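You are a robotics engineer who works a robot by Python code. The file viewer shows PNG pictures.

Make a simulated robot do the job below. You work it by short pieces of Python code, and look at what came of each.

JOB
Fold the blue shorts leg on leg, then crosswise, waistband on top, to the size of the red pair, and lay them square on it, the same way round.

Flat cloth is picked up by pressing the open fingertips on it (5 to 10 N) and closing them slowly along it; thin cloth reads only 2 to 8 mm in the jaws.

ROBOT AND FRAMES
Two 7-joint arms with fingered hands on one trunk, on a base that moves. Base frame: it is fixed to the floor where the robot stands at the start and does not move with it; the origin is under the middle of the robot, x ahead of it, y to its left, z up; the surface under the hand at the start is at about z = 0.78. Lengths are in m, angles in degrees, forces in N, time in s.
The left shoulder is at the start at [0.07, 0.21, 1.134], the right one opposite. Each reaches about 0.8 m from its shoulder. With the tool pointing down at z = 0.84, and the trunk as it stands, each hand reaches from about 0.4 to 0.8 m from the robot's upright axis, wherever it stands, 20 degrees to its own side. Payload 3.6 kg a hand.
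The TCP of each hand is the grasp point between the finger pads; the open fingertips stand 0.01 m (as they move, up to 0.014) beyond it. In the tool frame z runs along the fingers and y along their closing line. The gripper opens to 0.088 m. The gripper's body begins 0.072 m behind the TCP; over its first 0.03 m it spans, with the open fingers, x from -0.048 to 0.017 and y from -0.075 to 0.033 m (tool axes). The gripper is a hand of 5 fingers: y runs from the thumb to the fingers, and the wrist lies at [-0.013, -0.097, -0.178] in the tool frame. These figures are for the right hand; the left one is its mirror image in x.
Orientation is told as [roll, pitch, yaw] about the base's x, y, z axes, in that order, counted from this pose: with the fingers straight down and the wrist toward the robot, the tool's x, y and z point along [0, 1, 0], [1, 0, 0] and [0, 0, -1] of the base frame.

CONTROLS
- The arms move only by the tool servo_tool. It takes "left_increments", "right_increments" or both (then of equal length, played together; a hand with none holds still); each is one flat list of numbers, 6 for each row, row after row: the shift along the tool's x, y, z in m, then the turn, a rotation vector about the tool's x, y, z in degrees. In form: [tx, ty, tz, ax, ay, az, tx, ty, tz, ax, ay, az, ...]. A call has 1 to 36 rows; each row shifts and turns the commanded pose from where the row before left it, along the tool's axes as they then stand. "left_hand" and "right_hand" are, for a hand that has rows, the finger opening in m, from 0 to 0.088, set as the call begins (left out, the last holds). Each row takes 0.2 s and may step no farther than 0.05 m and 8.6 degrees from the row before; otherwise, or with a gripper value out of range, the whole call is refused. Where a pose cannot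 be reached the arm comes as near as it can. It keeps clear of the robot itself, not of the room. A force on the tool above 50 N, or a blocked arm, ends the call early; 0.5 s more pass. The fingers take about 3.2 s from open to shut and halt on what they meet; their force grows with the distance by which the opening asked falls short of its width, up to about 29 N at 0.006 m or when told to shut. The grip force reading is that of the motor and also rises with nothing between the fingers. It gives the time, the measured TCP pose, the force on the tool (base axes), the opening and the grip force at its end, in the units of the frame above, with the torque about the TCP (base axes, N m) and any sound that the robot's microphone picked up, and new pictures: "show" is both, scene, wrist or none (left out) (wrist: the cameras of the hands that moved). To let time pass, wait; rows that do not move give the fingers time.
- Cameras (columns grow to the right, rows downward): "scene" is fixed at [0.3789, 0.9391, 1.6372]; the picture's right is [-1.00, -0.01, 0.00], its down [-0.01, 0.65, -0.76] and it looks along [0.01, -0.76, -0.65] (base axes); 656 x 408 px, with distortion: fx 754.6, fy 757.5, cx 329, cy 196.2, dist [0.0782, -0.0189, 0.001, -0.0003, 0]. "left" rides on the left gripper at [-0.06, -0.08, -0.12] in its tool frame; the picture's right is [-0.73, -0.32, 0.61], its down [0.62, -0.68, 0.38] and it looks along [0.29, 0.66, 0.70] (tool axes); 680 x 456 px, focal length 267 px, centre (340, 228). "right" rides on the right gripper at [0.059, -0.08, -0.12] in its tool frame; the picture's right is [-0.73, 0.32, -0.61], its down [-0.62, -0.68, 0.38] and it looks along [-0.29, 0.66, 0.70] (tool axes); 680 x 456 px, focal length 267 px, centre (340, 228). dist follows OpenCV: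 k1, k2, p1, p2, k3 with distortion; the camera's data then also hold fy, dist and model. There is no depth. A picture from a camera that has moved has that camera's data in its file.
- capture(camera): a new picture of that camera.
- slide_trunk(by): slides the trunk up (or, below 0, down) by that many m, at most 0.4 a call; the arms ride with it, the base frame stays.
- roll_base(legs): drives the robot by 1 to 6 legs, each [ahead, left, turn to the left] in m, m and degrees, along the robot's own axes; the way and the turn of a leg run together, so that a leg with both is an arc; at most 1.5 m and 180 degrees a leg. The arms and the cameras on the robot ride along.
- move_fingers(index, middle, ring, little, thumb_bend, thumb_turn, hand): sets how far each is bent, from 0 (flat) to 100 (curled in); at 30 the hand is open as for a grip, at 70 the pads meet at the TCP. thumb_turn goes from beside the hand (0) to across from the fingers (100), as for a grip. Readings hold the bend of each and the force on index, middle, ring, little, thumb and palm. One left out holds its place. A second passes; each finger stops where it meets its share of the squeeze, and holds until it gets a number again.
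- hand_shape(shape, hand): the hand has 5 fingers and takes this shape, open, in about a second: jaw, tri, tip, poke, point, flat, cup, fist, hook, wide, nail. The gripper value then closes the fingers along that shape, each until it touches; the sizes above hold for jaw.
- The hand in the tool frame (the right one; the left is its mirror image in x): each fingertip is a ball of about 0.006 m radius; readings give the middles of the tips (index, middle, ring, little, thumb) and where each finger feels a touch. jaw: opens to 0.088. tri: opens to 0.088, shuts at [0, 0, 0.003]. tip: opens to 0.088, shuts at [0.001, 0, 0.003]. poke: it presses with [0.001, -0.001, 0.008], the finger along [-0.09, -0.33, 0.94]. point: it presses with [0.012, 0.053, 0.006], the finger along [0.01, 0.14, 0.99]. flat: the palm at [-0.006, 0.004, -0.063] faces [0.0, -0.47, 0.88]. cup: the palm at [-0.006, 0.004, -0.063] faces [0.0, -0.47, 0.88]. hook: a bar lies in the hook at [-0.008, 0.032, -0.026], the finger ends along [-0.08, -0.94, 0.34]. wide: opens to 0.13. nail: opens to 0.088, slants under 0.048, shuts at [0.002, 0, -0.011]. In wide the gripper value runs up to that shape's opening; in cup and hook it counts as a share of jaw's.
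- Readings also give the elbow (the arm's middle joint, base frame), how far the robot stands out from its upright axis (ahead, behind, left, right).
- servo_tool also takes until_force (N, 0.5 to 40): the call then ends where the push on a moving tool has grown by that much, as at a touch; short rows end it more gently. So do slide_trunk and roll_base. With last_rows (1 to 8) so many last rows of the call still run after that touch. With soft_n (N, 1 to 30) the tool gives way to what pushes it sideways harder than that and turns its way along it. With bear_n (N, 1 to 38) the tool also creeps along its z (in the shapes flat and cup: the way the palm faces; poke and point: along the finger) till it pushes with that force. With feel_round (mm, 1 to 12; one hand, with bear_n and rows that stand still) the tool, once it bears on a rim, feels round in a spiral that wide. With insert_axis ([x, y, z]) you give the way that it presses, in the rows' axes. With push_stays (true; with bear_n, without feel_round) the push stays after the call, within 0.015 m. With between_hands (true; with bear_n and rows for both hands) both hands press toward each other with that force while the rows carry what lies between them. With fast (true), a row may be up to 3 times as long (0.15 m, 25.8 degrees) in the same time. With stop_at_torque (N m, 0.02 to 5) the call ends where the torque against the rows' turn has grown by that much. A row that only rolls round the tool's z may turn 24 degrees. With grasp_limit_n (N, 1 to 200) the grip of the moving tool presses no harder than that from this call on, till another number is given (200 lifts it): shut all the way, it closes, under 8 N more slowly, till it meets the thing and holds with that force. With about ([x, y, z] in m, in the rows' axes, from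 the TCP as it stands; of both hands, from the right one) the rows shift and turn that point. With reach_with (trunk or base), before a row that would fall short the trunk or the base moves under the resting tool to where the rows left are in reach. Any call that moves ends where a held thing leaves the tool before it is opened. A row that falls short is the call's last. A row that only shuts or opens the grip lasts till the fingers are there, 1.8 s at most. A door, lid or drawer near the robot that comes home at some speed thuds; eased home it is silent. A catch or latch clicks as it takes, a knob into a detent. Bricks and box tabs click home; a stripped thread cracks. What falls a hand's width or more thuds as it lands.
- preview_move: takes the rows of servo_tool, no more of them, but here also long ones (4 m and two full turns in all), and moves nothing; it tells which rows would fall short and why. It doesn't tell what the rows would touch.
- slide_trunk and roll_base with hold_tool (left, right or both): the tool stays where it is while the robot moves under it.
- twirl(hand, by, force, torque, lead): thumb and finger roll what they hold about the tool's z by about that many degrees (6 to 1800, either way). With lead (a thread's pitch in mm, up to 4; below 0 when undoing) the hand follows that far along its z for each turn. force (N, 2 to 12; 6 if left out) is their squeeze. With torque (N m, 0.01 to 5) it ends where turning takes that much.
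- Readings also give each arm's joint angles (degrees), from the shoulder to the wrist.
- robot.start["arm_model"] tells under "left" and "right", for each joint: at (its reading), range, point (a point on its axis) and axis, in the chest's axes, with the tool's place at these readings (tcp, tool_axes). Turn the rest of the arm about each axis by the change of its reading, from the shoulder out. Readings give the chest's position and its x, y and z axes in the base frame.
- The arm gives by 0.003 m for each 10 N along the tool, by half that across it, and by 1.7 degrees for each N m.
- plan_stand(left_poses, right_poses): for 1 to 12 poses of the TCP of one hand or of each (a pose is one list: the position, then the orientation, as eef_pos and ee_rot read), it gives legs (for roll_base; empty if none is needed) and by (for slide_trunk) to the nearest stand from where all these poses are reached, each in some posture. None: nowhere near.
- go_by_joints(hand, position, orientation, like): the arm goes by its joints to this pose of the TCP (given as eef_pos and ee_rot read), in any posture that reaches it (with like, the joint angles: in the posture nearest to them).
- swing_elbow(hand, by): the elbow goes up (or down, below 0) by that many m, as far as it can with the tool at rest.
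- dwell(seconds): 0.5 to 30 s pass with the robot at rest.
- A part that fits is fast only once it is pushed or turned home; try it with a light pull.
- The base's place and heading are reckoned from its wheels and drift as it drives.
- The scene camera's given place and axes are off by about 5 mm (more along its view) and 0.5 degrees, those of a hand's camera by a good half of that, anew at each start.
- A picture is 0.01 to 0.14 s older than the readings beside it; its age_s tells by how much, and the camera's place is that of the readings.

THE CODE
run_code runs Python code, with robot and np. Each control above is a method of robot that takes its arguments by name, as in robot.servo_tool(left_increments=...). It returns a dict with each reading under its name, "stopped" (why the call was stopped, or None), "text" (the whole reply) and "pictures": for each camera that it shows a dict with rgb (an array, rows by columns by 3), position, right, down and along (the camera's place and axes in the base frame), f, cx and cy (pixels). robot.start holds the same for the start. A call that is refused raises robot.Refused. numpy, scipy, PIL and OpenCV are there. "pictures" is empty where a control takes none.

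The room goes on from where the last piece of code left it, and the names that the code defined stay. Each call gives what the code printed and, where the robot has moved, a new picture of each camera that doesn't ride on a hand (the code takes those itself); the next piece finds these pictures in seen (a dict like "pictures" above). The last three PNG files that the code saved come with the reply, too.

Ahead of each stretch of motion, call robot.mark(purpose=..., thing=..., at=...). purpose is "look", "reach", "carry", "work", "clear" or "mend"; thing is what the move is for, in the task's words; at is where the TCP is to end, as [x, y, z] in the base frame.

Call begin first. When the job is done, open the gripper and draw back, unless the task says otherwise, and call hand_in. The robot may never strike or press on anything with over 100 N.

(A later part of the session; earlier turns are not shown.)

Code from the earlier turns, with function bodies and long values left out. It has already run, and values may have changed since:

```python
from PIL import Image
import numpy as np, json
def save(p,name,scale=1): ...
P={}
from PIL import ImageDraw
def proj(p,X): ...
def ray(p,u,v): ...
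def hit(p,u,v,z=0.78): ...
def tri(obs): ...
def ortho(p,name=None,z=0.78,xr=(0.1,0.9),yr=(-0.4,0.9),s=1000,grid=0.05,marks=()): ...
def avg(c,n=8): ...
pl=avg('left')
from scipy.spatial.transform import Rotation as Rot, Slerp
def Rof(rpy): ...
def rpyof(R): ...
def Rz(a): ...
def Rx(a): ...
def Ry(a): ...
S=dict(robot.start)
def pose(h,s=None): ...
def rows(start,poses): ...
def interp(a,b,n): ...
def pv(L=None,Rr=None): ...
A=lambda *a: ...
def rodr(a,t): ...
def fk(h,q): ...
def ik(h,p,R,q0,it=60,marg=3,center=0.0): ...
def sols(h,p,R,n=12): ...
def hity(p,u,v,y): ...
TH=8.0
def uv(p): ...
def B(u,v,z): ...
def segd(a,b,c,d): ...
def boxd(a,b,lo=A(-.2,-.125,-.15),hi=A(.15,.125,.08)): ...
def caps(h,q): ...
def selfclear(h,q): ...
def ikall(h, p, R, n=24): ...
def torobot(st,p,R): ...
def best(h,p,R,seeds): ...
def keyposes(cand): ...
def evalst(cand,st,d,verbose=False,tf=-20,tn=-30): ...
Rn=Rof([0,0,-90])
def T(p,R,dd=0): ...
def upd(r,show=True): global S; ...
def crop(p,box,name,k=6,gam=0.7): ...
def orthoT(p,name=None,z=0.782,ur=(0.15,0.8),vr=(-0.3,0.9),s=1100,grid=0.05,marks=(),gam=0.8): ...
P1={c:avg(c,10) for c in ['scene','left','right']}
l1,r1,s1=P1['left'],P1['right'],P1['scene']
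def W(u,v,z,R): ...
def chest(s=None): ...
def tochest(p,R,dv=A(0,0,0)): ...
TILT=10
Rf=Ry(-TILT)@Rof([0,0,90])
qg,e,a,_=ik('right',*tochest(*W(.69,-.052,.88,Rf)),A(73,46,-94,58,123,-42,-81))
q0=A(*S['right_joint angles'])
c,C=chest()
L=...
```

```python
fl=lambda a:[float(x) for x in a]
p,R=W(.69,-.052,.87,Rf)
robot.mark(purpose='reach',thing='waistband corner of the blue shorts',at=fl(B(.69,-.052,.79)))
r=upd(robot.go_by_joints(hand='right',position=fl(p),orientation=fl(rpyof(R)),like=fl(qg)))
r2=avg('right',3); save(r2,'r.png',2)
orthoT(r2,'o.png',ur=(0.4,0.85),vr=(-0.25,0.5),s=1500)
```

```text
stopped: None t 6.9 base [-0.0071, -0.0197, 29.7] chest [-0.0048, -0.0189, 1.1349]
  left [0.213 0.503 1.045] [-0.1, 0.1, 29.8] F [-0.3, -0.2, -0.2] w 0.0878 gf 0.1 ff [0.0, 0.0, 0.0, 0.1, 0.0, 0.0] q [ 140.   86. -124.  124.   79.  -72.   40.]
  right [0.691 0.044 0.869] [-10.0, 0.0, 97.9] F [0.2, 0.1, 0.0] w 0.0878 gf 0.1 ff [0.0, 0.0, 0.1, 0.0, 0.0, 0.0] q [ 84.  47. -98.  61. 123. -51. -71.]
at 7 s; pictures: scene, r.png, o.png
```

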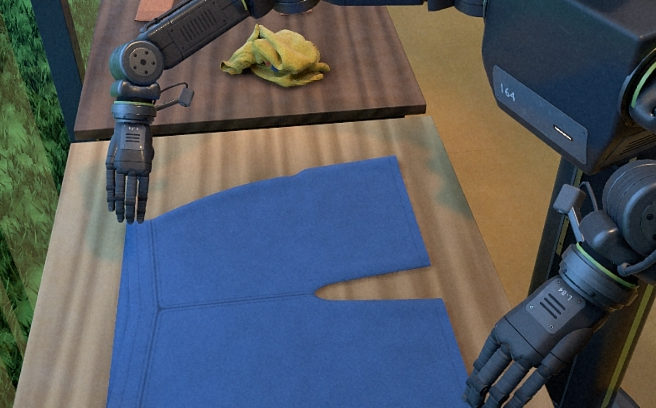

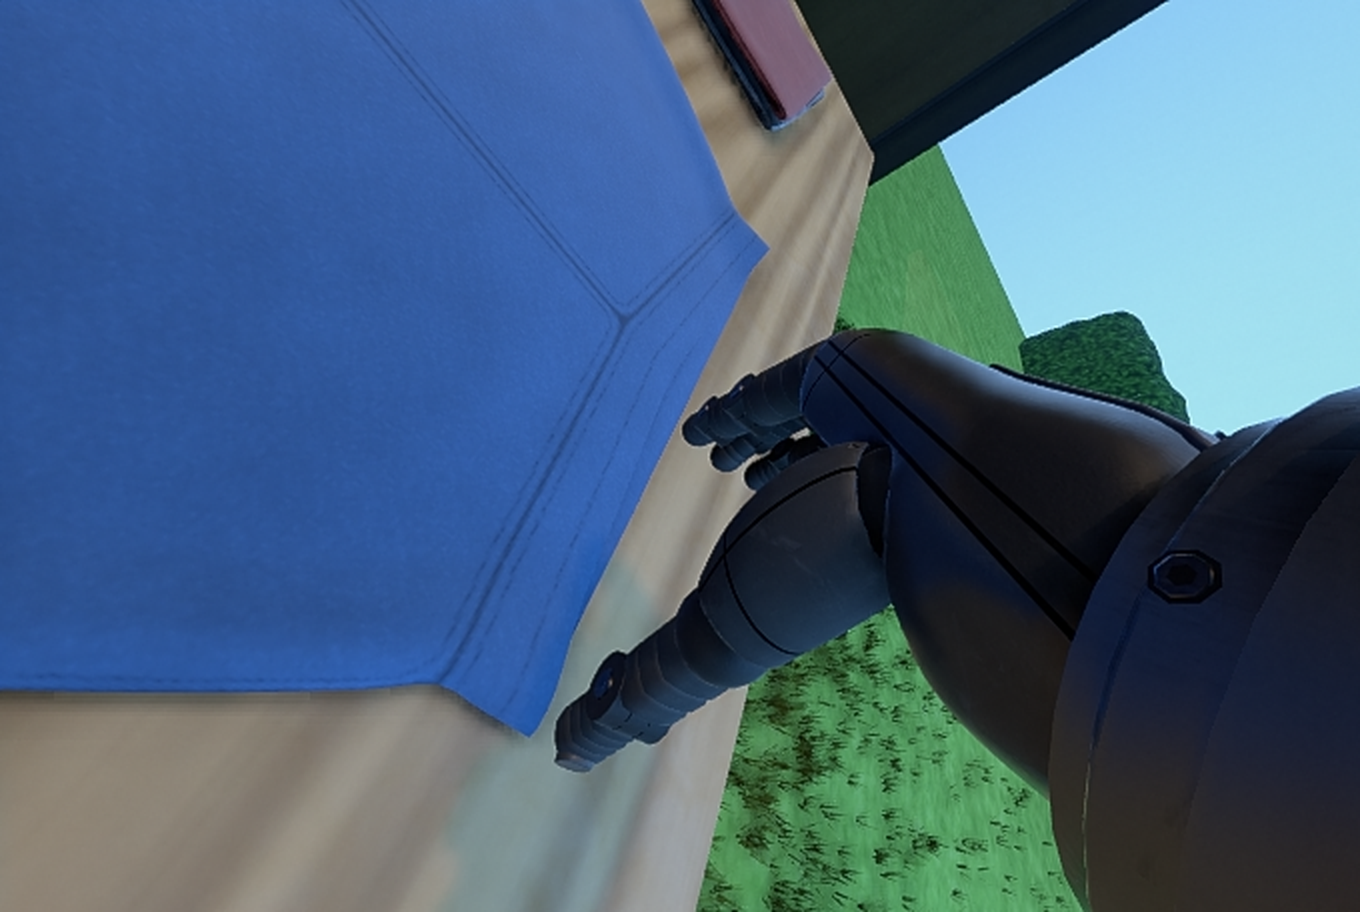

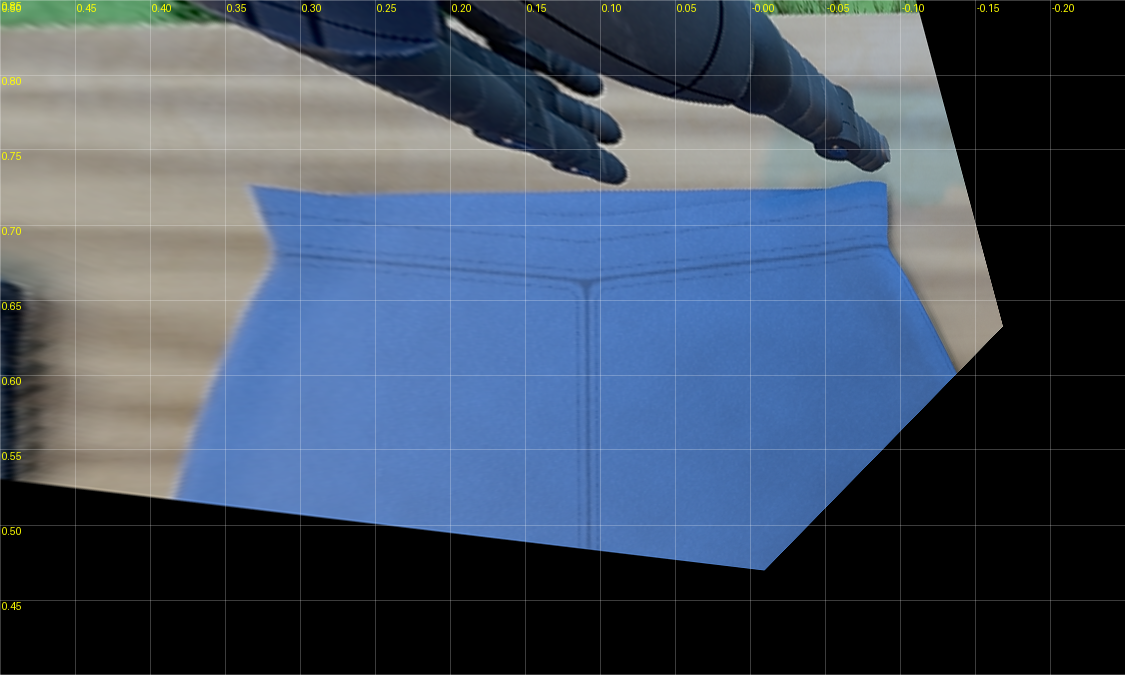

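```python
from scipy.interpolate import PchipInterpolator, CubicSpline
from scipy.spatial.transform import RotationSpline
def dense(way,n=200):
    Pp=np.array([w[0] for w in way]); Rs=Rot.from_matrix([w[1] for w in way])
    seg=np.maximum(np.linalg.norm(np.diff(Pp,axis=0),axis=1),np.degrees((Rs[:-1].inv()*Rs[1:]).magnitude())*0.005)+1e-4
    s=np.r_[0,np.cumsum(seg)]; s/=s[-1]
    f=PchipInterpolator(s,Pp) if len(way)>2 else (lambda t: Pp[0]+np.outer(t,Pp[1]-Pp[0]))
    return f,Slerp(s,Rs)
def ease(n,k=0.25):
    t=(np.arange(n)+.5)/n; v=np.minimum(1,np.minimum(t,1-t)/k+0.25); return np.clip(np.cumsum(v)/v.sum(),0,1)
def plan(ways,step=0.04,ang=7.5,nmin=2):
    fs={h:dense([pose(h)]+w) for h,w in ways.items()}
    for n in range(nmin,80):
        t=ease(n); out={}; ok=True
        for h,(f,sl) in fs.items():
            ps=list(zip(f(t),sl(t).as_matrix())); rw=np.array(rows(pose(h),ps)).reshape(-1,6); out[h]=rw
            if np.linalg.norm(rw[:,:3],axis=1).max()>step or np.linalg.norm(rw[:,3:],axis=1).max()>ang: ok=False
        if ok: return out
def kwof(pl_): return {h+'_increments':fl(r.ravel()) for h,r in pl_.items()}
def prev(pl_): 
    t=robot.preview_move(**kwof(pl_))['text']; return '\n'.join(l for l in t.split('\n') if 'fingertips' not in l)
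def go(ways,step=0.04,ang=7.5,nmin=2,force=False,**kw):
    pl_=plan(ways,step,ang,nmin); t=prev(pl_); print(len(next(iter(pl_.values()))),'rows;',t)
    if 'every row is in reach' not in t and not force: raise Exception('not in reach')
    r=upd(robot.servo_tool(**kwof(pl_),**kw))
    for h in ways: print('  ',h,'uv',uv(S[h+'_eef_pos']))
    return r
robot.mark(purpose='reach',thing='hem corner of the right leg of the blue shorts',at=fl(B(.27,-.182,.79)))
r=go({'left':[W(.30,.2,1.0,Rof([0,0,-20])),W(.285,-0.02,.94,Rof([0,0,-65])),W(.27,-.182,.83,Rn)],'right':[W(.69,-.068,.83,Rf)]},step=0.048,ang=8.3,left_hand=0.048,right_hand=0.048)
l2=avg('left',3); save(l2,'l.png',2)
orthoT(l2,'o.png',z=0.785,ur=(0.15,0.45),vr=(-0.35,0.0),s=2500,grid=0.02)
print(S['left_fingertips'],S['right_fingertips'])
```

```text
20 rows; every row is in reach
stopped: None t 12.0 base [-0.0071, -0.0197, 29.7] chest [-0.0032, -0.0209, 1.1339]
  left [ 0.292 -0.143  0.83 ] [0.0, -0.1, -81.8] F [-0.1, 0.3, -0.2] w 0.0481 gf 0.1 ff [0.0, 0.0, 0.0, 0.0, 0.1, 0.0] q [  77.  -16. -105.   99.   70.  -44.    8.]
  right [0.693 0.029 0.83 ] [-10.0, -0.1, 97.9] F [0.3, 0.8, 0.6] w 0.0481 gf 0.1 ff [0.0, 0.0, 0.1, 0.1, 0.0, 0.1] q [ 80.  47. -98.  58. 127. -49. -77.]
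   left uv [ 0.269 -0.183  0.83 ]
   right uv [ 0.691 -0.068  0.83 ]
[[-0.0053, 0.0302, 0.0034], [0.0089, 0.0298, 0.0035], [0.0226, 0.0319, 0.0003], [0.0363, 0.0328, -0.01], [0.0003, -0.0309, 0.0033]] [[0.0051, 0.0294, 0.0041], [-0.0089, 0.0301, 0.0035], [-0.0241, 0.0311, 0.0003], [-0.0362, 0.0316, -0.0098], [-0.0002, -0.0311, 0.004]]
at 12 s; pictures: scene, l.png, o.png
```

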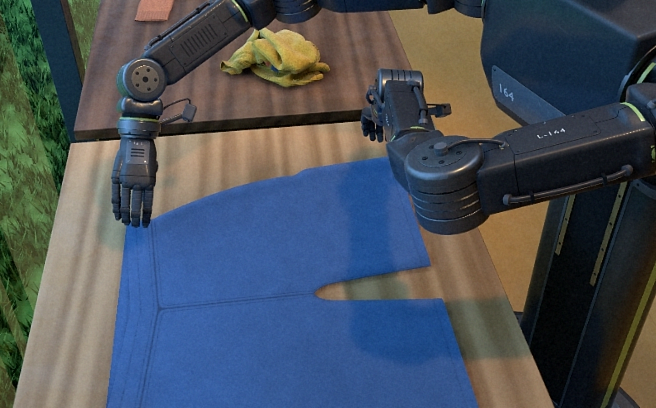

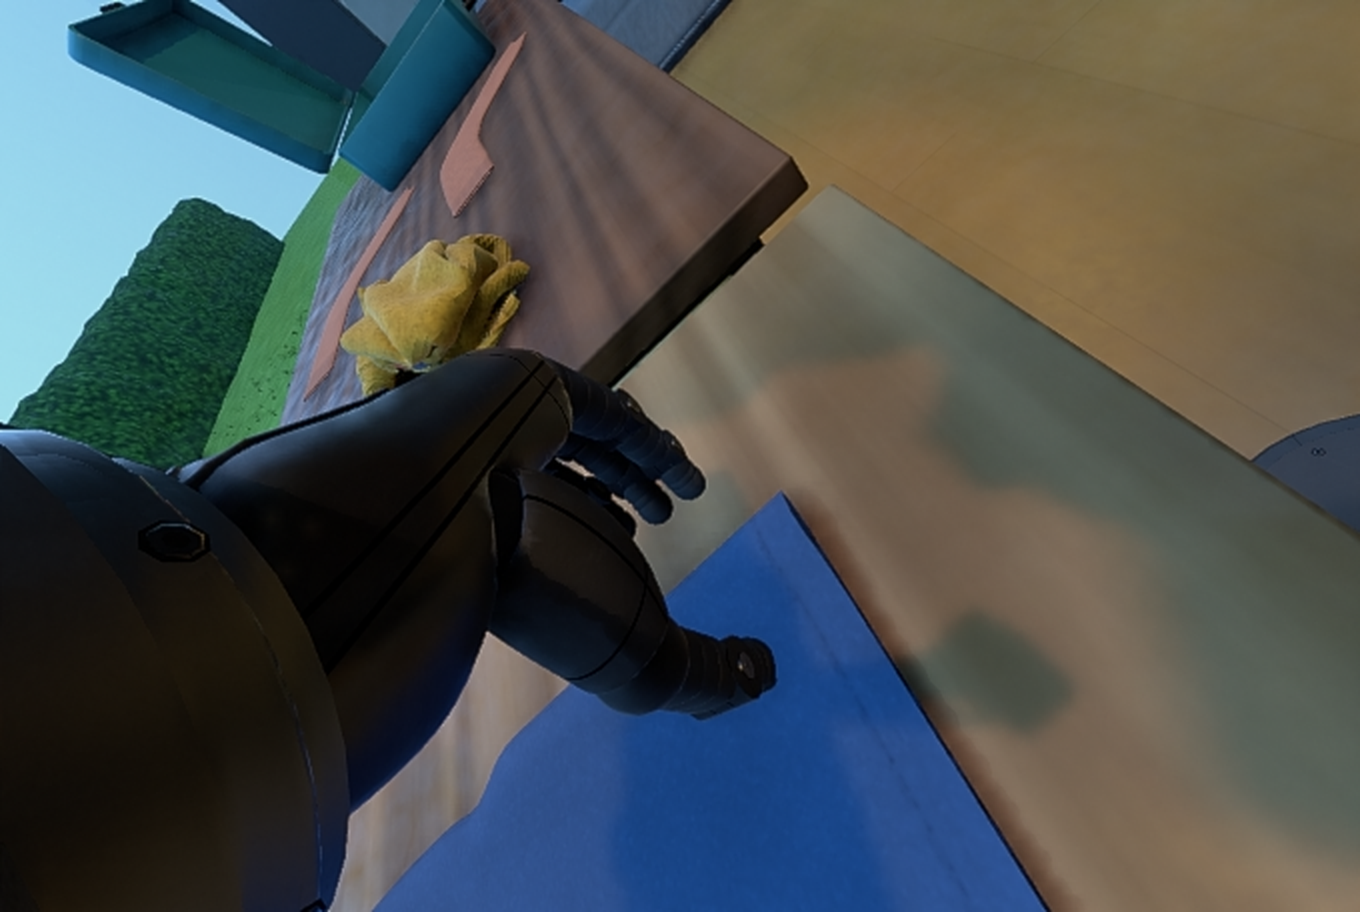

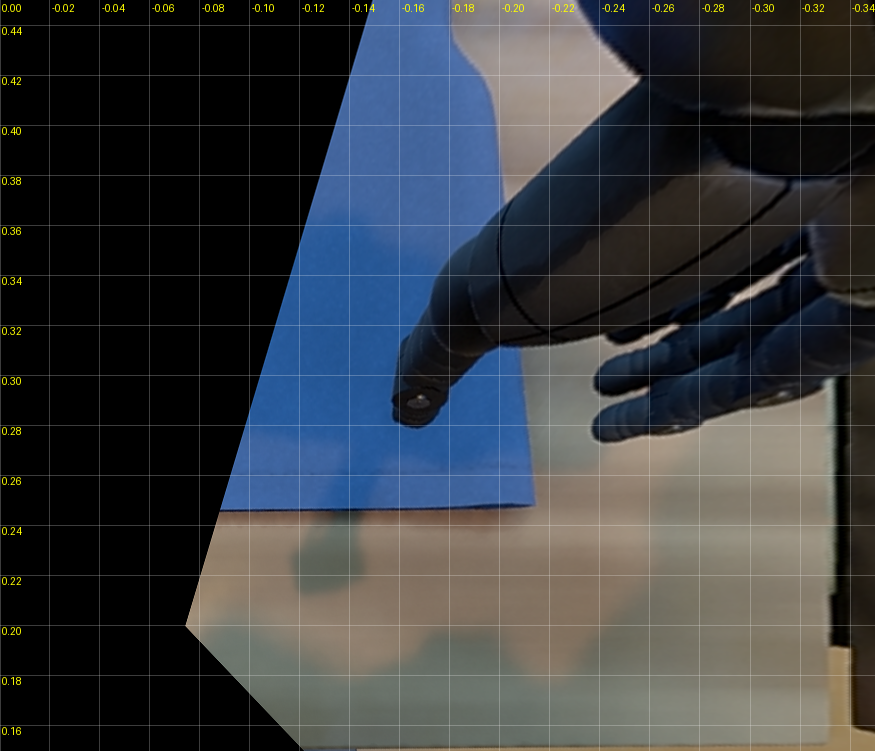

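```python
robot.mark(purpose='reach',thing='outer edge of the right leg of the blue shorts',at=fl(B(.273,-.186,.79)))
r=go({'left':[W(.273,-.186,.81,Rn),W(.273,-.186,.786,Rn)],'right':[W(.69,-.068,.81,Rf),W(.69,-.068,.786,Rf)]},step=0.008,until_force=4)
def wr(n=2,z=None):
    ims=[avg(c,n) for c in('left','right')]
    a=np.hstack([np.clip((p['f32']/255)**0.75*255,0,255).astype(np.uint8) for p in ims]); Image.fromarray(a).save('w.png'); return ims
wr()
print(r['text'])
```

```text
7 rows; every row is in reach
stopped: stopped in row 7 (right hand): the force on the tool changed by as much as was asked; the commanded pose now lies on the row's line, as far along as the tool got t 14.6 base [-0.0071, -0.0197, 29.7] chest [-0.0037, -0.021, 1.1342]
  left [ 0.296 -0.145  0.791] [0.0, 0.1, -82.2] F [0.4, -0.4, 0.2] w 0.0479 gf 0.1 ff [0.0, 0.0, 0.0, 0.0, 0.0, 0.0] q [  63.  -14. -102.   94.   64.  -50.   -1.]
  right [0.692 0.03  0.793] [-9.9, -0.3, 97.9] F [0.3, -0.3, 2.3] w 0.0477 gf 0.0 ff [0.0, 0.0, 0.1, 0.0, 0.0, 0.0] q [ 76.  44. -97.  54. 129. -47. -82.]
   left uv [ 0.273 -0.185  0.791]
   right uv [ 0.689 -0.067  0.793]
time_s: 14.6
left_eef_pos: [0.2958, -0.1452, 0.7912]
left_ee_rot: [0.0, 0.1, -82.2]
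left_contact_force: [0.4, -0.4, 0.2]
left_moment: [0.02, 0.0, 0.0]
left_gripper_width: 0.0479
left_finger_force: 0.1
left_shape: jaw
left_bend: [48.0, 48.0, 48.0, 48.0, 49.0, 100.0]
left_finger forces: [0.0, 0.0, 0.0, 0.0, 0.0, 0.0]
left_fingertips: [[-0.0053, 0.0302, 0.0034], [0.0089, 0.0298, 0.0035], [0.0226, 0.0319, 0.0003], [0.0363, 0.0328, -0.01], [0.0001, -0.03, 0.0021]]
left_joint angles: [63.0, -14.0, -101.8, 93.6, 64.3, -50.3, -1.4]
left_elbow: [0.222, 0.235, 0.997]
right_eef_pos: [0.6921, 0.0296, 0.7929]
right_ee_rot: [-9.9, -0.3, 97.9]
right_contact_force: [0.3, -0.3, 2.3]
right_moment: [-0.03, 0.04, 0.02]
right_gripper_width: 0.0477
right_finger_force: 0.0
right_shape: jaw
right_bend: [49.0, 48.0, 48.0, 48.0, 48.0, 100.0]
right_finger forces: [0.0, 0.0, 0.1, 0.0, 0.0, 0.0]
right_fingertips: [[0.0054, 0.0287, 0.003], [-0.0089, 0.0301, 0.0035], [-0.0241, 0.0311, 0.0003], [-0.0362, 0.0316, -0.0098], [-0.0002, -0.0311, 0.004]]
right_joint angles: [75.5, 44.3, -97.1, 53.8, 128.8, -47.2, -81.9]
right_elbow: [0.455, -0.222, 1.071]
left joints allow a turn about the tool's z of: [30.0, -50.0]
right joints allow a turn about the tool's z of: [30.0, -20.0]
trunk travel left (down, up): [-0.67, 0.27]
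robot x, y, heading: [-0.0071, -0.0197, 29.7]
stands out: [0.68, 0.27, 0.27, 0.47]
chest position: [-0.0037, -0.021, 1.1342]
chest axes: [[0.868, 0.4965, -0.0025], [-0.4965, 0.868, 0.0018], [0.003, -0.0004, 1.0]]
stopped in row 7 (right hand): the force on the tool changed by as much as was asked; the commanded pose now lies on the row's line, as far along as the tool got
at 15 s; pictures: scene, w.png
```

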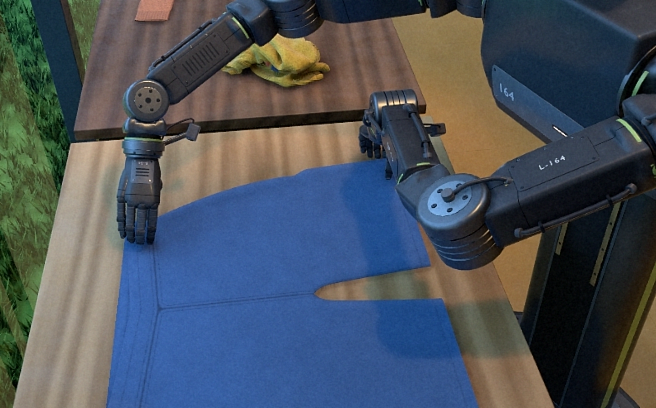

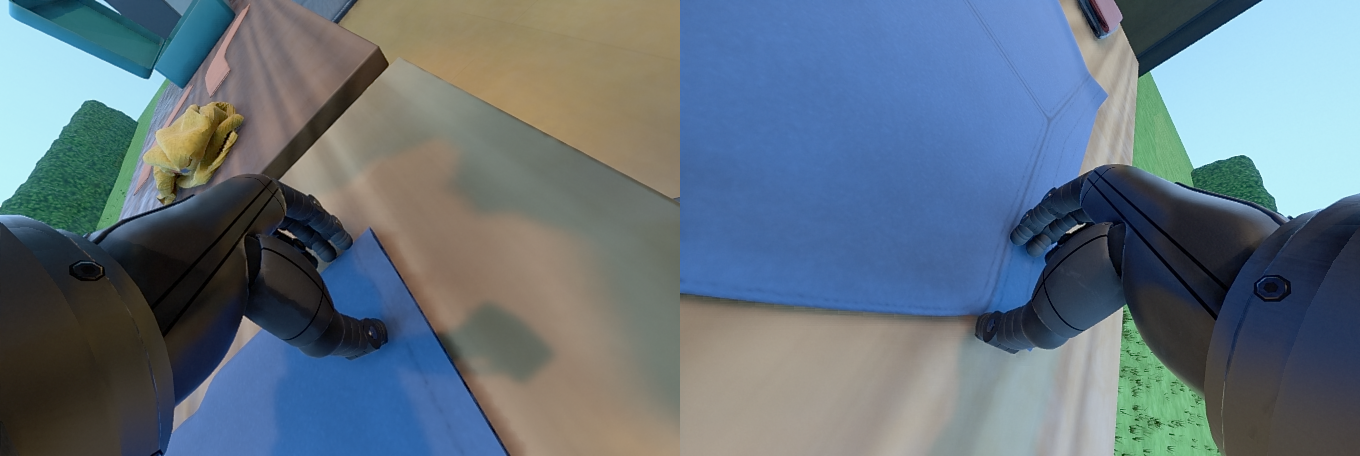

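```python
robot.mark(purpose='work',thing='pinch the outer edge of the right leg of the blue shorts',at=fl(B(.273,-.164,.79)))
Z=lambda n:[0.0]*(6*n)
r=upd(robot.servo_tool(left_increments=Z(5),right_increments=Z(5),bear_n=6))
print(S['left_fingertips'],S['right_fingertips'])
n=9
r=upd(robot.servo_tool(left_increments=[0,-0.021/n,0,0,0,0]*n+Z(4),right_increments=[0,0.021/n,0,0,0,0]*n+Z(4),bear_n=6,left_hand=0.0,right_hand=0.0))
print(r['text'])
ims=wr()
a=np.hstack([np.clip((p['f32'][170:380,x:x+220]/255)**0.6*255,0,255).astype(np.uint8) for p,x in zip(ims,(250,210))]); Image.fromarray(a).resize((440*3,210*3),Image.BICUBIC).save('z.png')
```

```text
stopped: None t 15.9 base [-0.0071, -0.0197, 29.7] chest [-0.0049, -0.021, 1.1343]
  left [ 0.296 -0.146  0.791] [0.0, 0.3, -82.3] F [0.4, -0.5, 7.2] w 0.0498 gf 0.0 ff [0.1, 0.1, 0.1, 0.0, 0.1, 0.0] q [  63.  -14. -102.   93.   64.  -50.   -2.]
  right [0.692 0.029 0.792] [-9.8, -0.1, 98.3] F [-0.1, -0.5, 5.7] w 0.0479 gf 0.1 ff [0.0, 0.1, 0.1, 0.0, 0.0, 0.0] q [ 75.  44. -97.  53. 129. -48. -83.]
[[-0.0053, 0.0302, 0.0034], [0.0089, 0.0298, 0.0035], [0.0226, 0.0319, 0.0003], [0.0363, 0.0328, -0.01], [-0.0006, -0.0316, 0.0036]] [[0.0052, 0.03, 0.003], [-0.0089, 0.0301, 0.0035], [-0.0241, 0.0311, 0.0003], [-0.0362, 0.0316, -0.0098], [-0.0002, -0.0311, 0.004]]
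stopped: None t 19.1 base [-0.0071, -0.0197, 29.7] chest [-0.0047, -0.0207, 1.1343]
  left [ 0.293 -0.126  0.793] [0.0, 0.2, -82.3] F [0.8, 0.1, 5.5] w 0.0 gf 28.9 ff [0.0, 0.0, 0.1, 0.0, 0.0, 0.0] q [  64.  -11. -102.   97.   64.  -50.   -2.]
  right [0.689 0.05  0.794] [-9.9, 0.2, 98.4] F [-1.3, -0.2, 5.2] w 0.0 gf 28.9 ff [0.0, 0.0, 0.0, 0.0, 0.1, 0.1] q [ 76.  41. -97.  52. 127. -47. -80.]
time_s: 19.1
left_eef_pos: [0.2935, -0.1257, 0.7928]
left_ee_rot: [0.0, 0.2, -82.3]
left_contact_force: [0.8, 0.1, 5.5]
left_mean force: [0.35, -0.42, 7.07]
left_moment: [0.0, -0.01, 0.02]
left_gripper_width: 0.0
left_finger_force: 28.9
left_shape: jaw
left_bend: [70.0, 71.0, 72.0, 72.0, 66.0, 100.0]
left_finger forces: [0.0, 0.0, 0.1, 0.0, 0.0, 0.0]
left_fingertips: [[-0.0063, 0.0016, 0.0034], [0.0096, 0.0034, 0.004], [0.023, -0.0005, -0.0001], [0.0362, -0.0003, -0.0104], [0.0012, -0.0088, 0.0024]]
left_joint angles: [63.7, -10.6, -101.5, 96.9, 64.5, -50.5, -1.7]
left_elbow: [0.219, 0.254, 0.998]
right_eef_pos: [0.6894, 0.0498, 0.7939]
right_ee_rot: [-9.9, 0.2, 98.4]
right_contact_force: [-1.3, -0.2, 5.2]
right_mean force: [-1.29, 0.18, 6.32]
right_moment: [-0.09, -0.08, -0.01]
right_gripper_width: 0.0
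right_finger_force: 28.9
right_shape: jaw
right_bend: [70.0, 71.0, 72.0, 72.0, 70.0, 100.0]
right_finger forces: [0.0, 0.0, 0.0, 0.0, 0.1, 0.1]
right_fingertips: [[0.0053, 0.0043, 0.004], [-0.01, 0.0016, 0.0033], [-0.0233, -0.002, 0.0015], [-0.0354, -0.0004, -0.0108], [-0.0002, -0.0102, 0.0041]]
right_joint angles: [75.8, 41.4, -97.0, 52.3, 127.2, -47.3, -80.0]
right_elbow: [0.457, -0.206, 1.07]
left joints allow a turn about the tool's z of: [40.0, -50.0]
right joints allow a turn about the tool's z of: [30.0, -20.0]
trunk travel left (down, up): [-0.67, 0.27]
robot x, y, heading: [-0.0071, -0.0197, 29.7]
stands out: [0.69, 0.27, 0.27, 0.46]
chest position: [-0.0047, -0.0207, 1.1343]
chest axes: [[0.868, 0.4965, -0.0018], [-0.4965, 0.868, 0.001], [0.0021, 0.0, 1.0]]
at 21 s; pictures: scene, w.png, z.png
```

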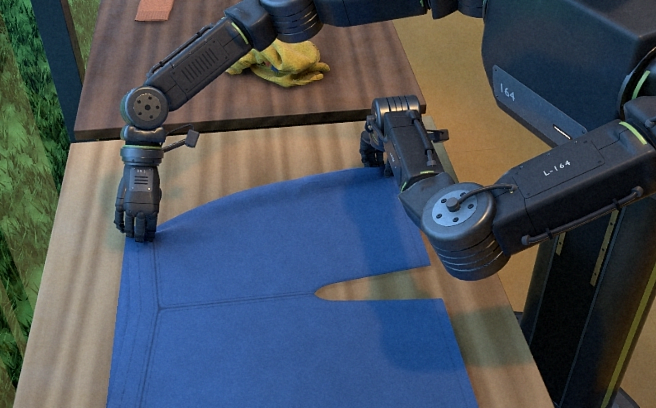

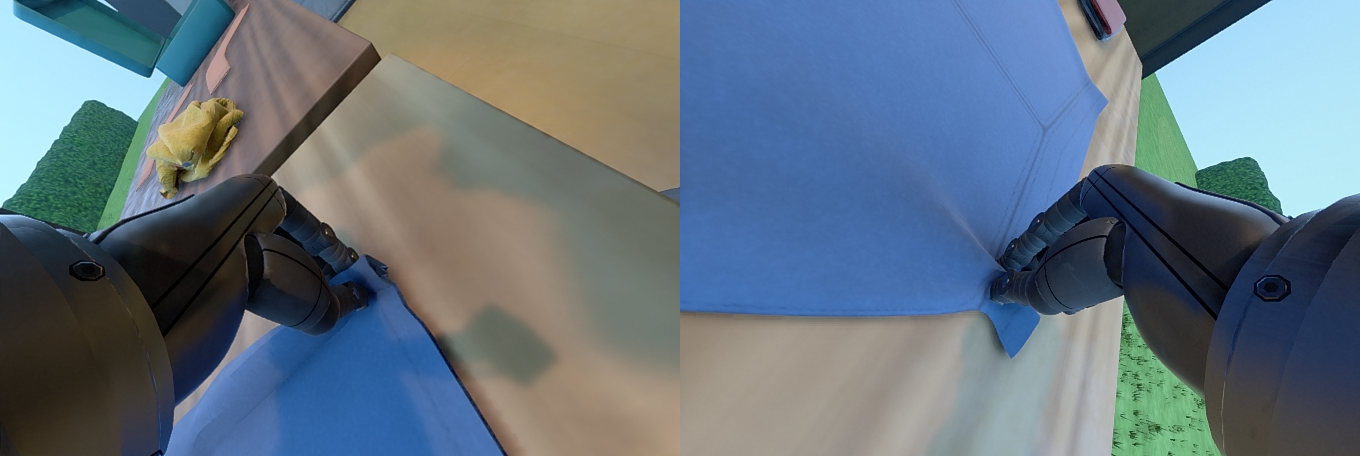

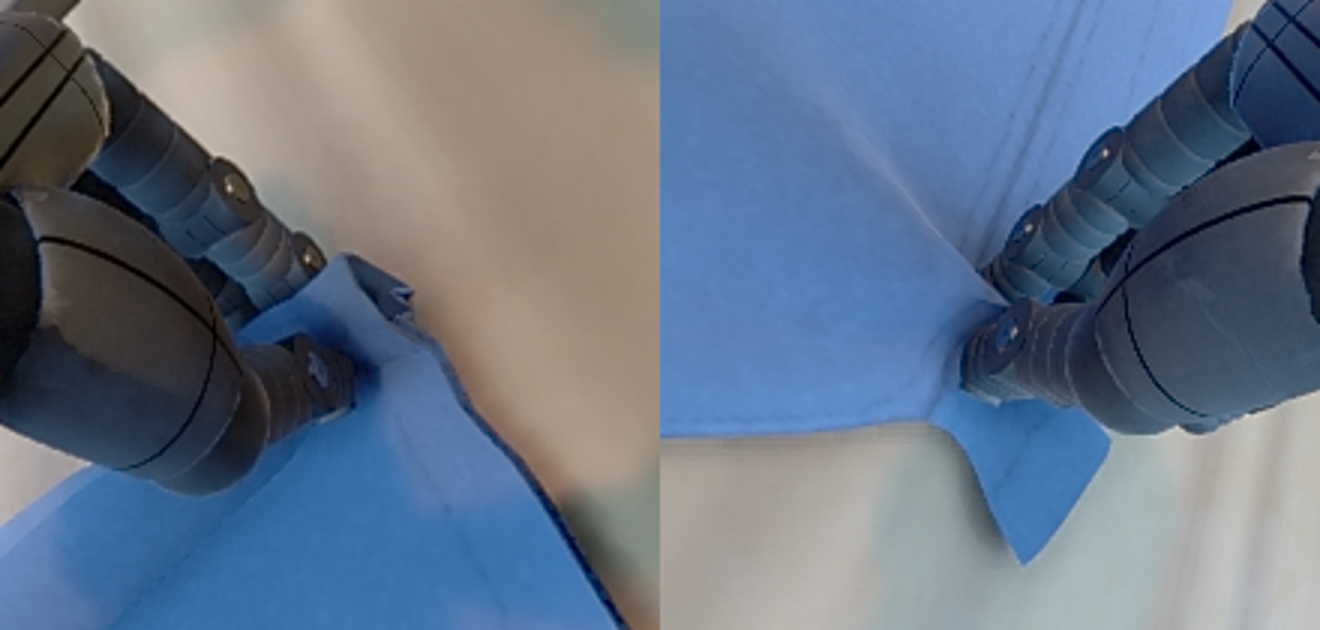

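```python
robot.mark(purpose='work',thing='fold the right leg of the blue shorts onto the left leg',at=fl(B(.28,.005,1.0)))
r=go({'left':[W(.275,-.15,.85,Rn),W(.279,-.09,.945,Rn),W(.281,.005,1.0,Rn)],'right':[W(.689,-.04,.825,Rf),W(.689,-.022,.862,Rf),W(.689,.005,.885,Rf)]},step=0.022)
ims=wr()
save(avg('scene',3),'s.png',2)
```

```text
16 rows; every row is in reach
stopped: None t 26.6 base [-0.0071, -0.0197, 29.7] chest [-0.0034, -0.0196, 1.1324]
  left [0.277 0.045 0.997] [-0.1, 0.1, -81.7] F [0.9, 0.2, -1.6] w 0.0 gf 29.1 ff [0.0, 0.1, 0.0, 0.1, 0.0, 0.1] q [ 83.  19. -75. 124.  96. -67.  -7.]
  right [0.681 0.101 0.882] [-10.1, -0.2, 97.9] F [-0.8, 0.5, -0.5] w 0.0 gf 28.6 ff [0.1, 0.1, 0.0, 0.0, 0.0, 0.0] q [ 87.  41. -99.  60. 121. -50. -64.]
   left uv [0.281 0.006 0.997]
   right uv [0.689 0.005 0.882]
at 27 s; pictures: scene, w.png, s.png
```

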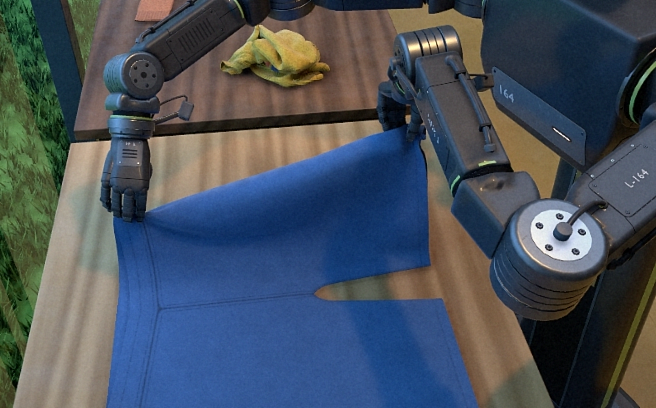

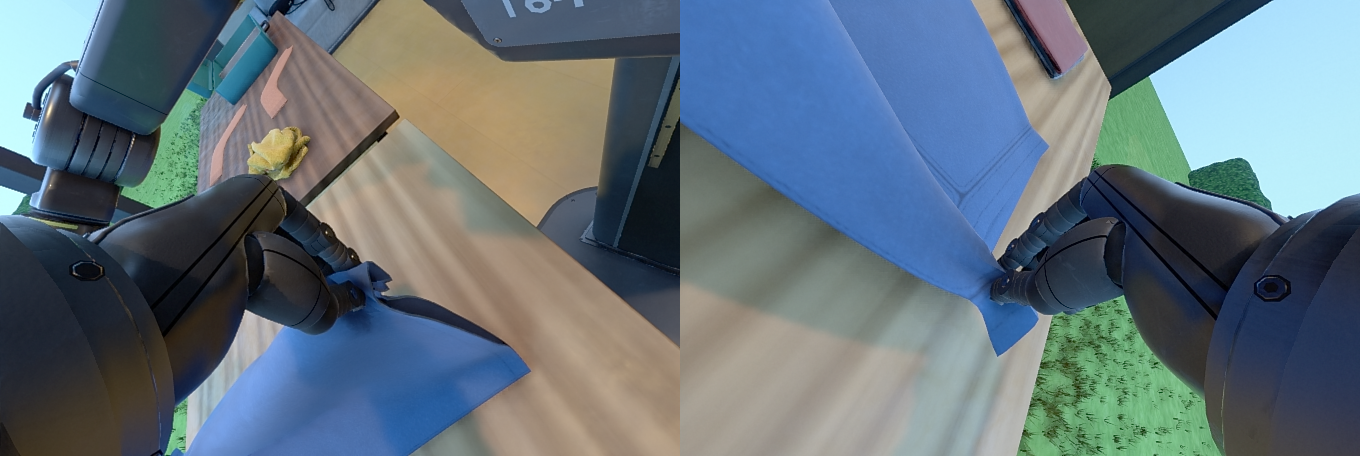

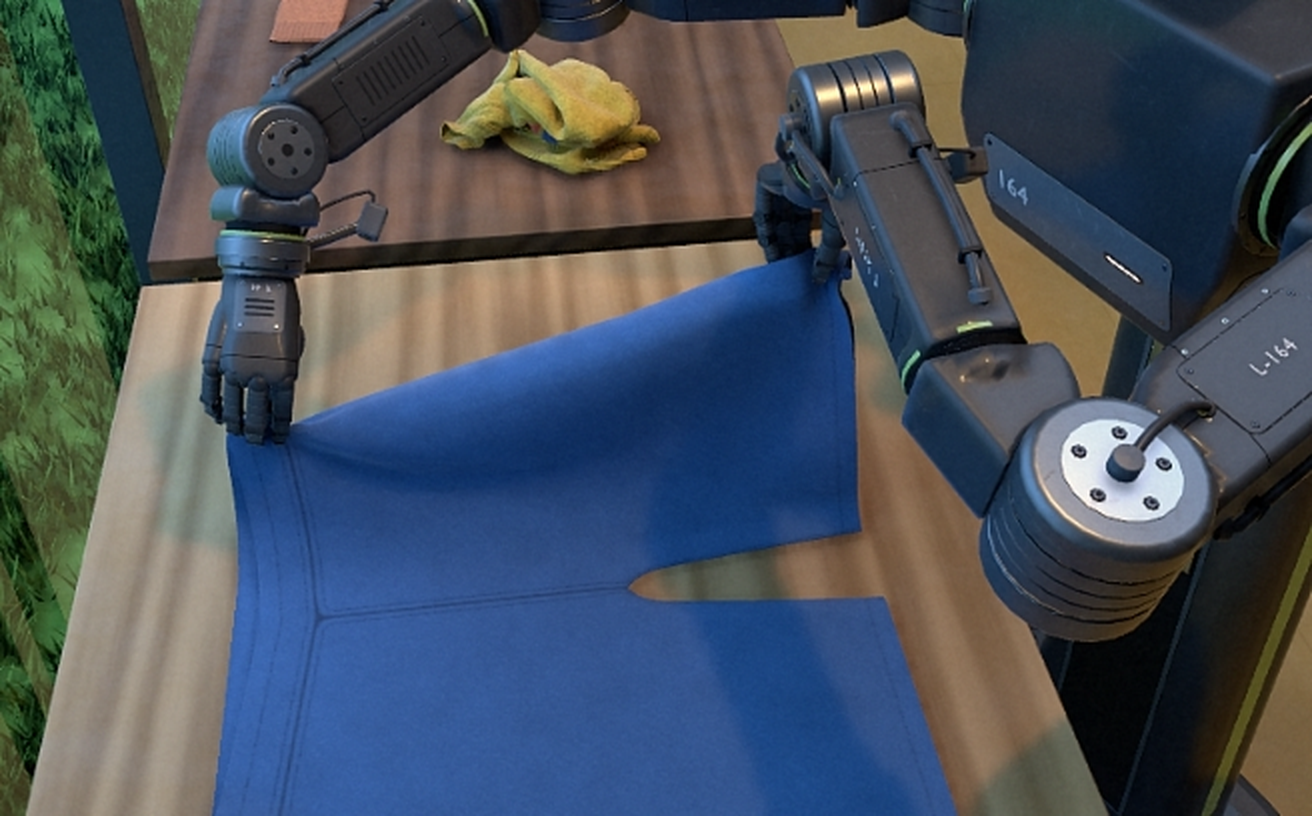

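```python
def leg(du,dv,turn=0):
    hd=S['robot x, y, heading'][2]; d=Rz(TH-hd)@A(du,dv,0); return [float(d[0]),float(d[1]),float(turn)]
robot.mark(purpose='work',thing='fold the right leg of the blue shorts onto the left leg',at=fl(B(.281,.21,1.0)))
r=upd(robot.roll_base(legs=[leg(0,0.205)]))
print([uv(S[h+'_eef_pos']) for h in('left','right')])
ims=wr()
save(avg('scene',3),'s.png',2)
```

```text
stopped: None t 29.4 base [-0.0351, 0.1804, 29.8] chest [-0.0322, 0.1835, 1.1325]
  left [0.248 0.248 0.997] [-0.1, 0.1, -81.7] F [0.7, -0.5, -1.6] w 0.0 gf 29.3 ff [0.0, 0.0, 0.1, 0.1, 0.1, 0.0] q [ 83.  19. -75. 124.  96. -67.  -7.]
  right [0.652 0.303 0.882] [-10.1, -0.2, 97.9] F [-0.6, 0.1, -0.2] w 0.0 gf 28.7 ff [0.1, 0.0, 0.0, 0.0, 0.1, 0.0] q [ 87.  41. -99.  60. 121. -50. -64.]
[array([0.28 , 0.211, 0.997]), array([0.688, 0.21 , 0.882])]
at 30 s; pictures: scene, w.png, s.png
```

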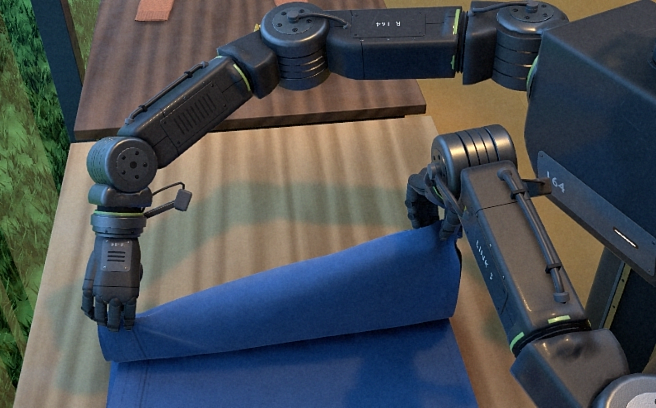

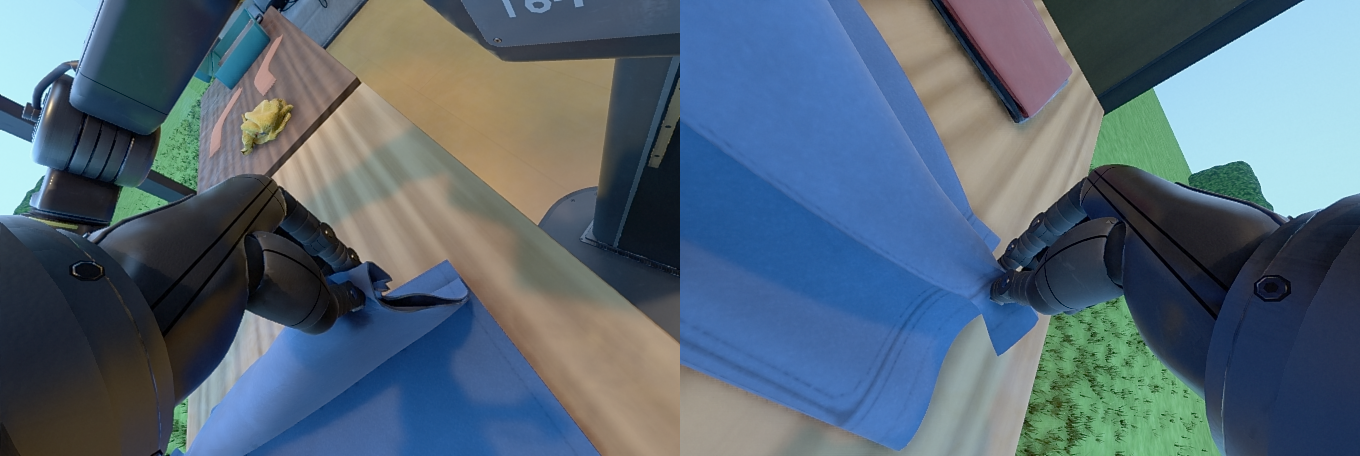

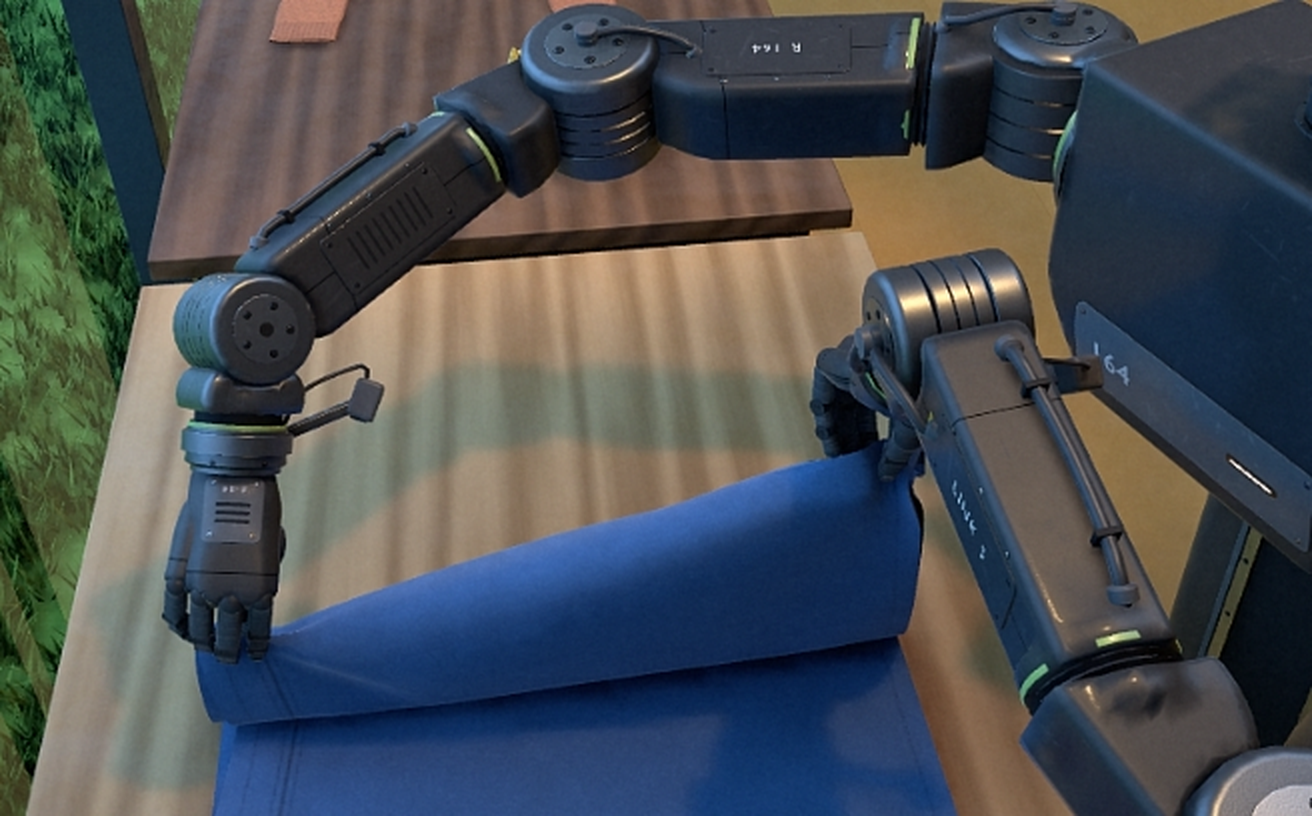

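```python
q0=A(*S['right_joint angles'])
for t in (25,35,45):
    for b in (10,20,30):
        for dd in (0,):
            q,e,a,pts=ik('right',*tochest(*W(.689,.238,.825,Rx(-t)@Ry(-b)@Rof([0,0,90])),A(0,dd,0)),q0)
            print(t,b,dd,np.round(q),round(e,3),pv(Rr=[W(.689,.238,.825,Rx(-t)@Ry(-b)@Rof([0,0,90]))])['text'][:130].split('\n')[0])
print(pv(L=[W(.28,.3,.93,Rx(-20)@Rn),W(.277,.356,.82,Rx(-33)@Rn)])['text'])
orthoT(ims[1],'o.png',z=0.785,ur=(0.4,0.8),vr=(0.0,0.8),s=1500)
```

```text
25 10 0 [  86.   17. -111.   37.  111.  -60.  -57.] 0.0 every row is in reach
25 20 0 [  90.   24. -116.   55.  101.  -48.  -48.] 0.0 every row is in reach
25 30 0 [  94.   27. -122.   67.   88.  -39.  -37.] 0.0 every row is in reach
35 10 0 [  84.    6. -115.   20.  109.  -68.  -61.] 0.0 every row is in reach
35 20 0 [  90.   16. -119.   47.   99.  -56.  -48.] 0.0 every row is in reach
35 30 0 [  94.   20. -125.   61.   88.  -47.  -39.] 0.0 every row is in reach
45 10 0 [  81.   -3. -118.    7.  106.  -73.  -63.] 0.01 right hand would fall short: row 1 (row 1: the arm is stretched; short by 0.009 m and 6.0 degrees; no clear posture reaches the la
45 20 0 [  87.    8. -122.   35.   99.  -64.  -51.] 0.0 every row is in reach
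45 30 0 [  92.   14. -127.   53.   89.  -55.  -42.] 0.0 every row is in reach
every row is in reach
left fingertips at the last pose, as now bent (base frame): [[0.219, 0.388, 0.818], [0.235, 0.388, 0.818], [0.247, 0.395, 0.819], [0.259, 0.402, 0.829], [0.227, 0.397, 0.815]]
at 30 s; pictures: scene, o.png
```

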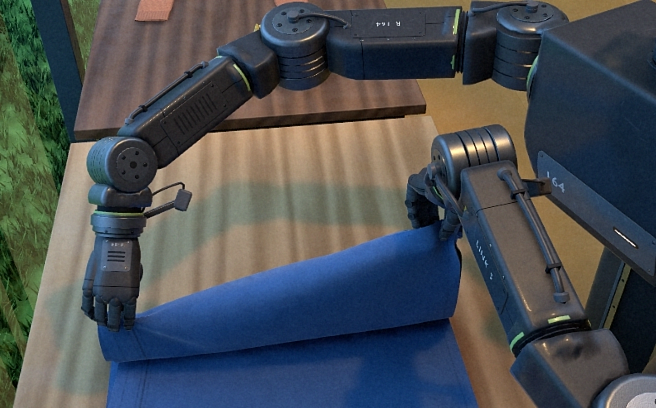

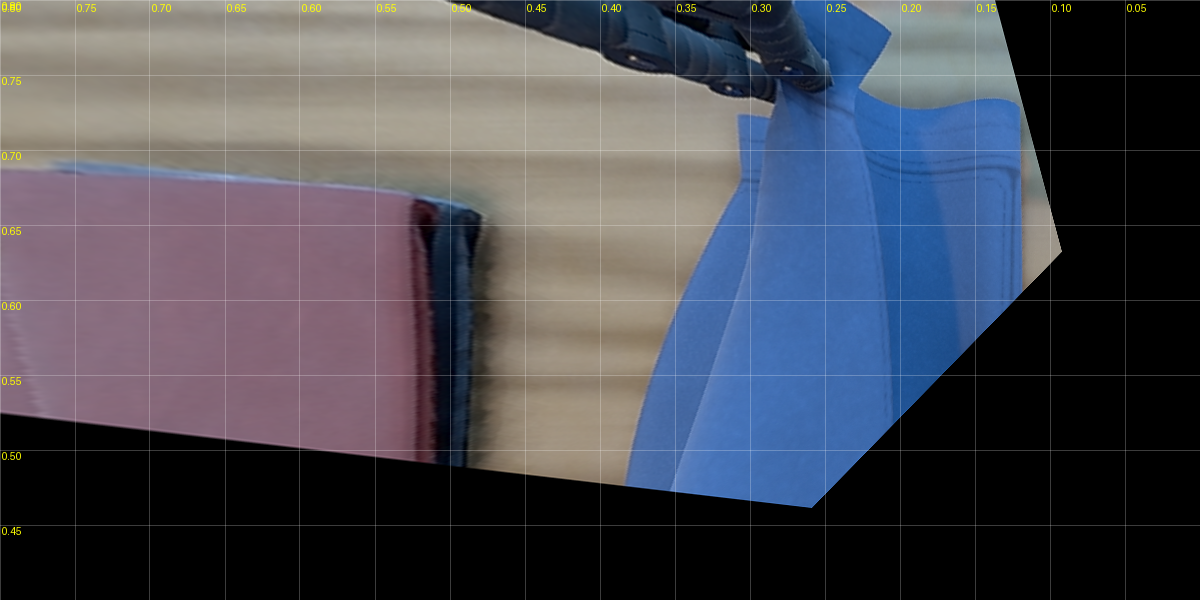

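```python
robot.mark(purpose='work',thing='fold the right leg of the blue shorts onto the left leg',at=fl(B(.277,.352,.83)))
RfE=Rx(-45)@Ry(-20)@Rof([0,0,90]); RnE=Rx(-33)@Rn
r=go({'left':[W(.279,.295,.935,Rx(-17)@Rn),W(.277,.352,.83,RnE)],'right':[W(.689,.226,.866,Rx(-22)@Ry(-15)@Rof([0,0,90])),W(.689,.238,.835,RfE)]},step=0.022,ang=4)
ims=wr()
save(ims[0],'l.png',2);save(ims[1],'r.png',2)
```

```text
14 rows; every row is in reach
stopped: None t 32.9 base [-0.0351, 0.1804, 29.8] chest [-0.0332, 0.1853, 1.1323]
  left [0.225 0.388 0.83 ] [0.0, -32.9, -82.1] F [1.5, -0.9, -0.5] w 0.0 gf 28.5 ff [0.0, 0.0, 0.0, 0.0, 0.0, 0.0] q [ 39.  50. -65. 110. 125. -58. -83.]
  right [0.648 0.333 0.835] [-20.2, 45.0, 97.7] F [-0.7, 0.3, -0.3] w 0.0 gf 29.0 ff [0.1, 0.0, 0.0, 0.0, 0.1, 0.0] q [  89.   10. -121.   39.   97.  -64.  -49.]
   left uv [0.277 0.353 0.83 ]
   right uv [0.688 0.24  0.835]
at 33 s; pictures: scene, w.png, l.png, r.png
```

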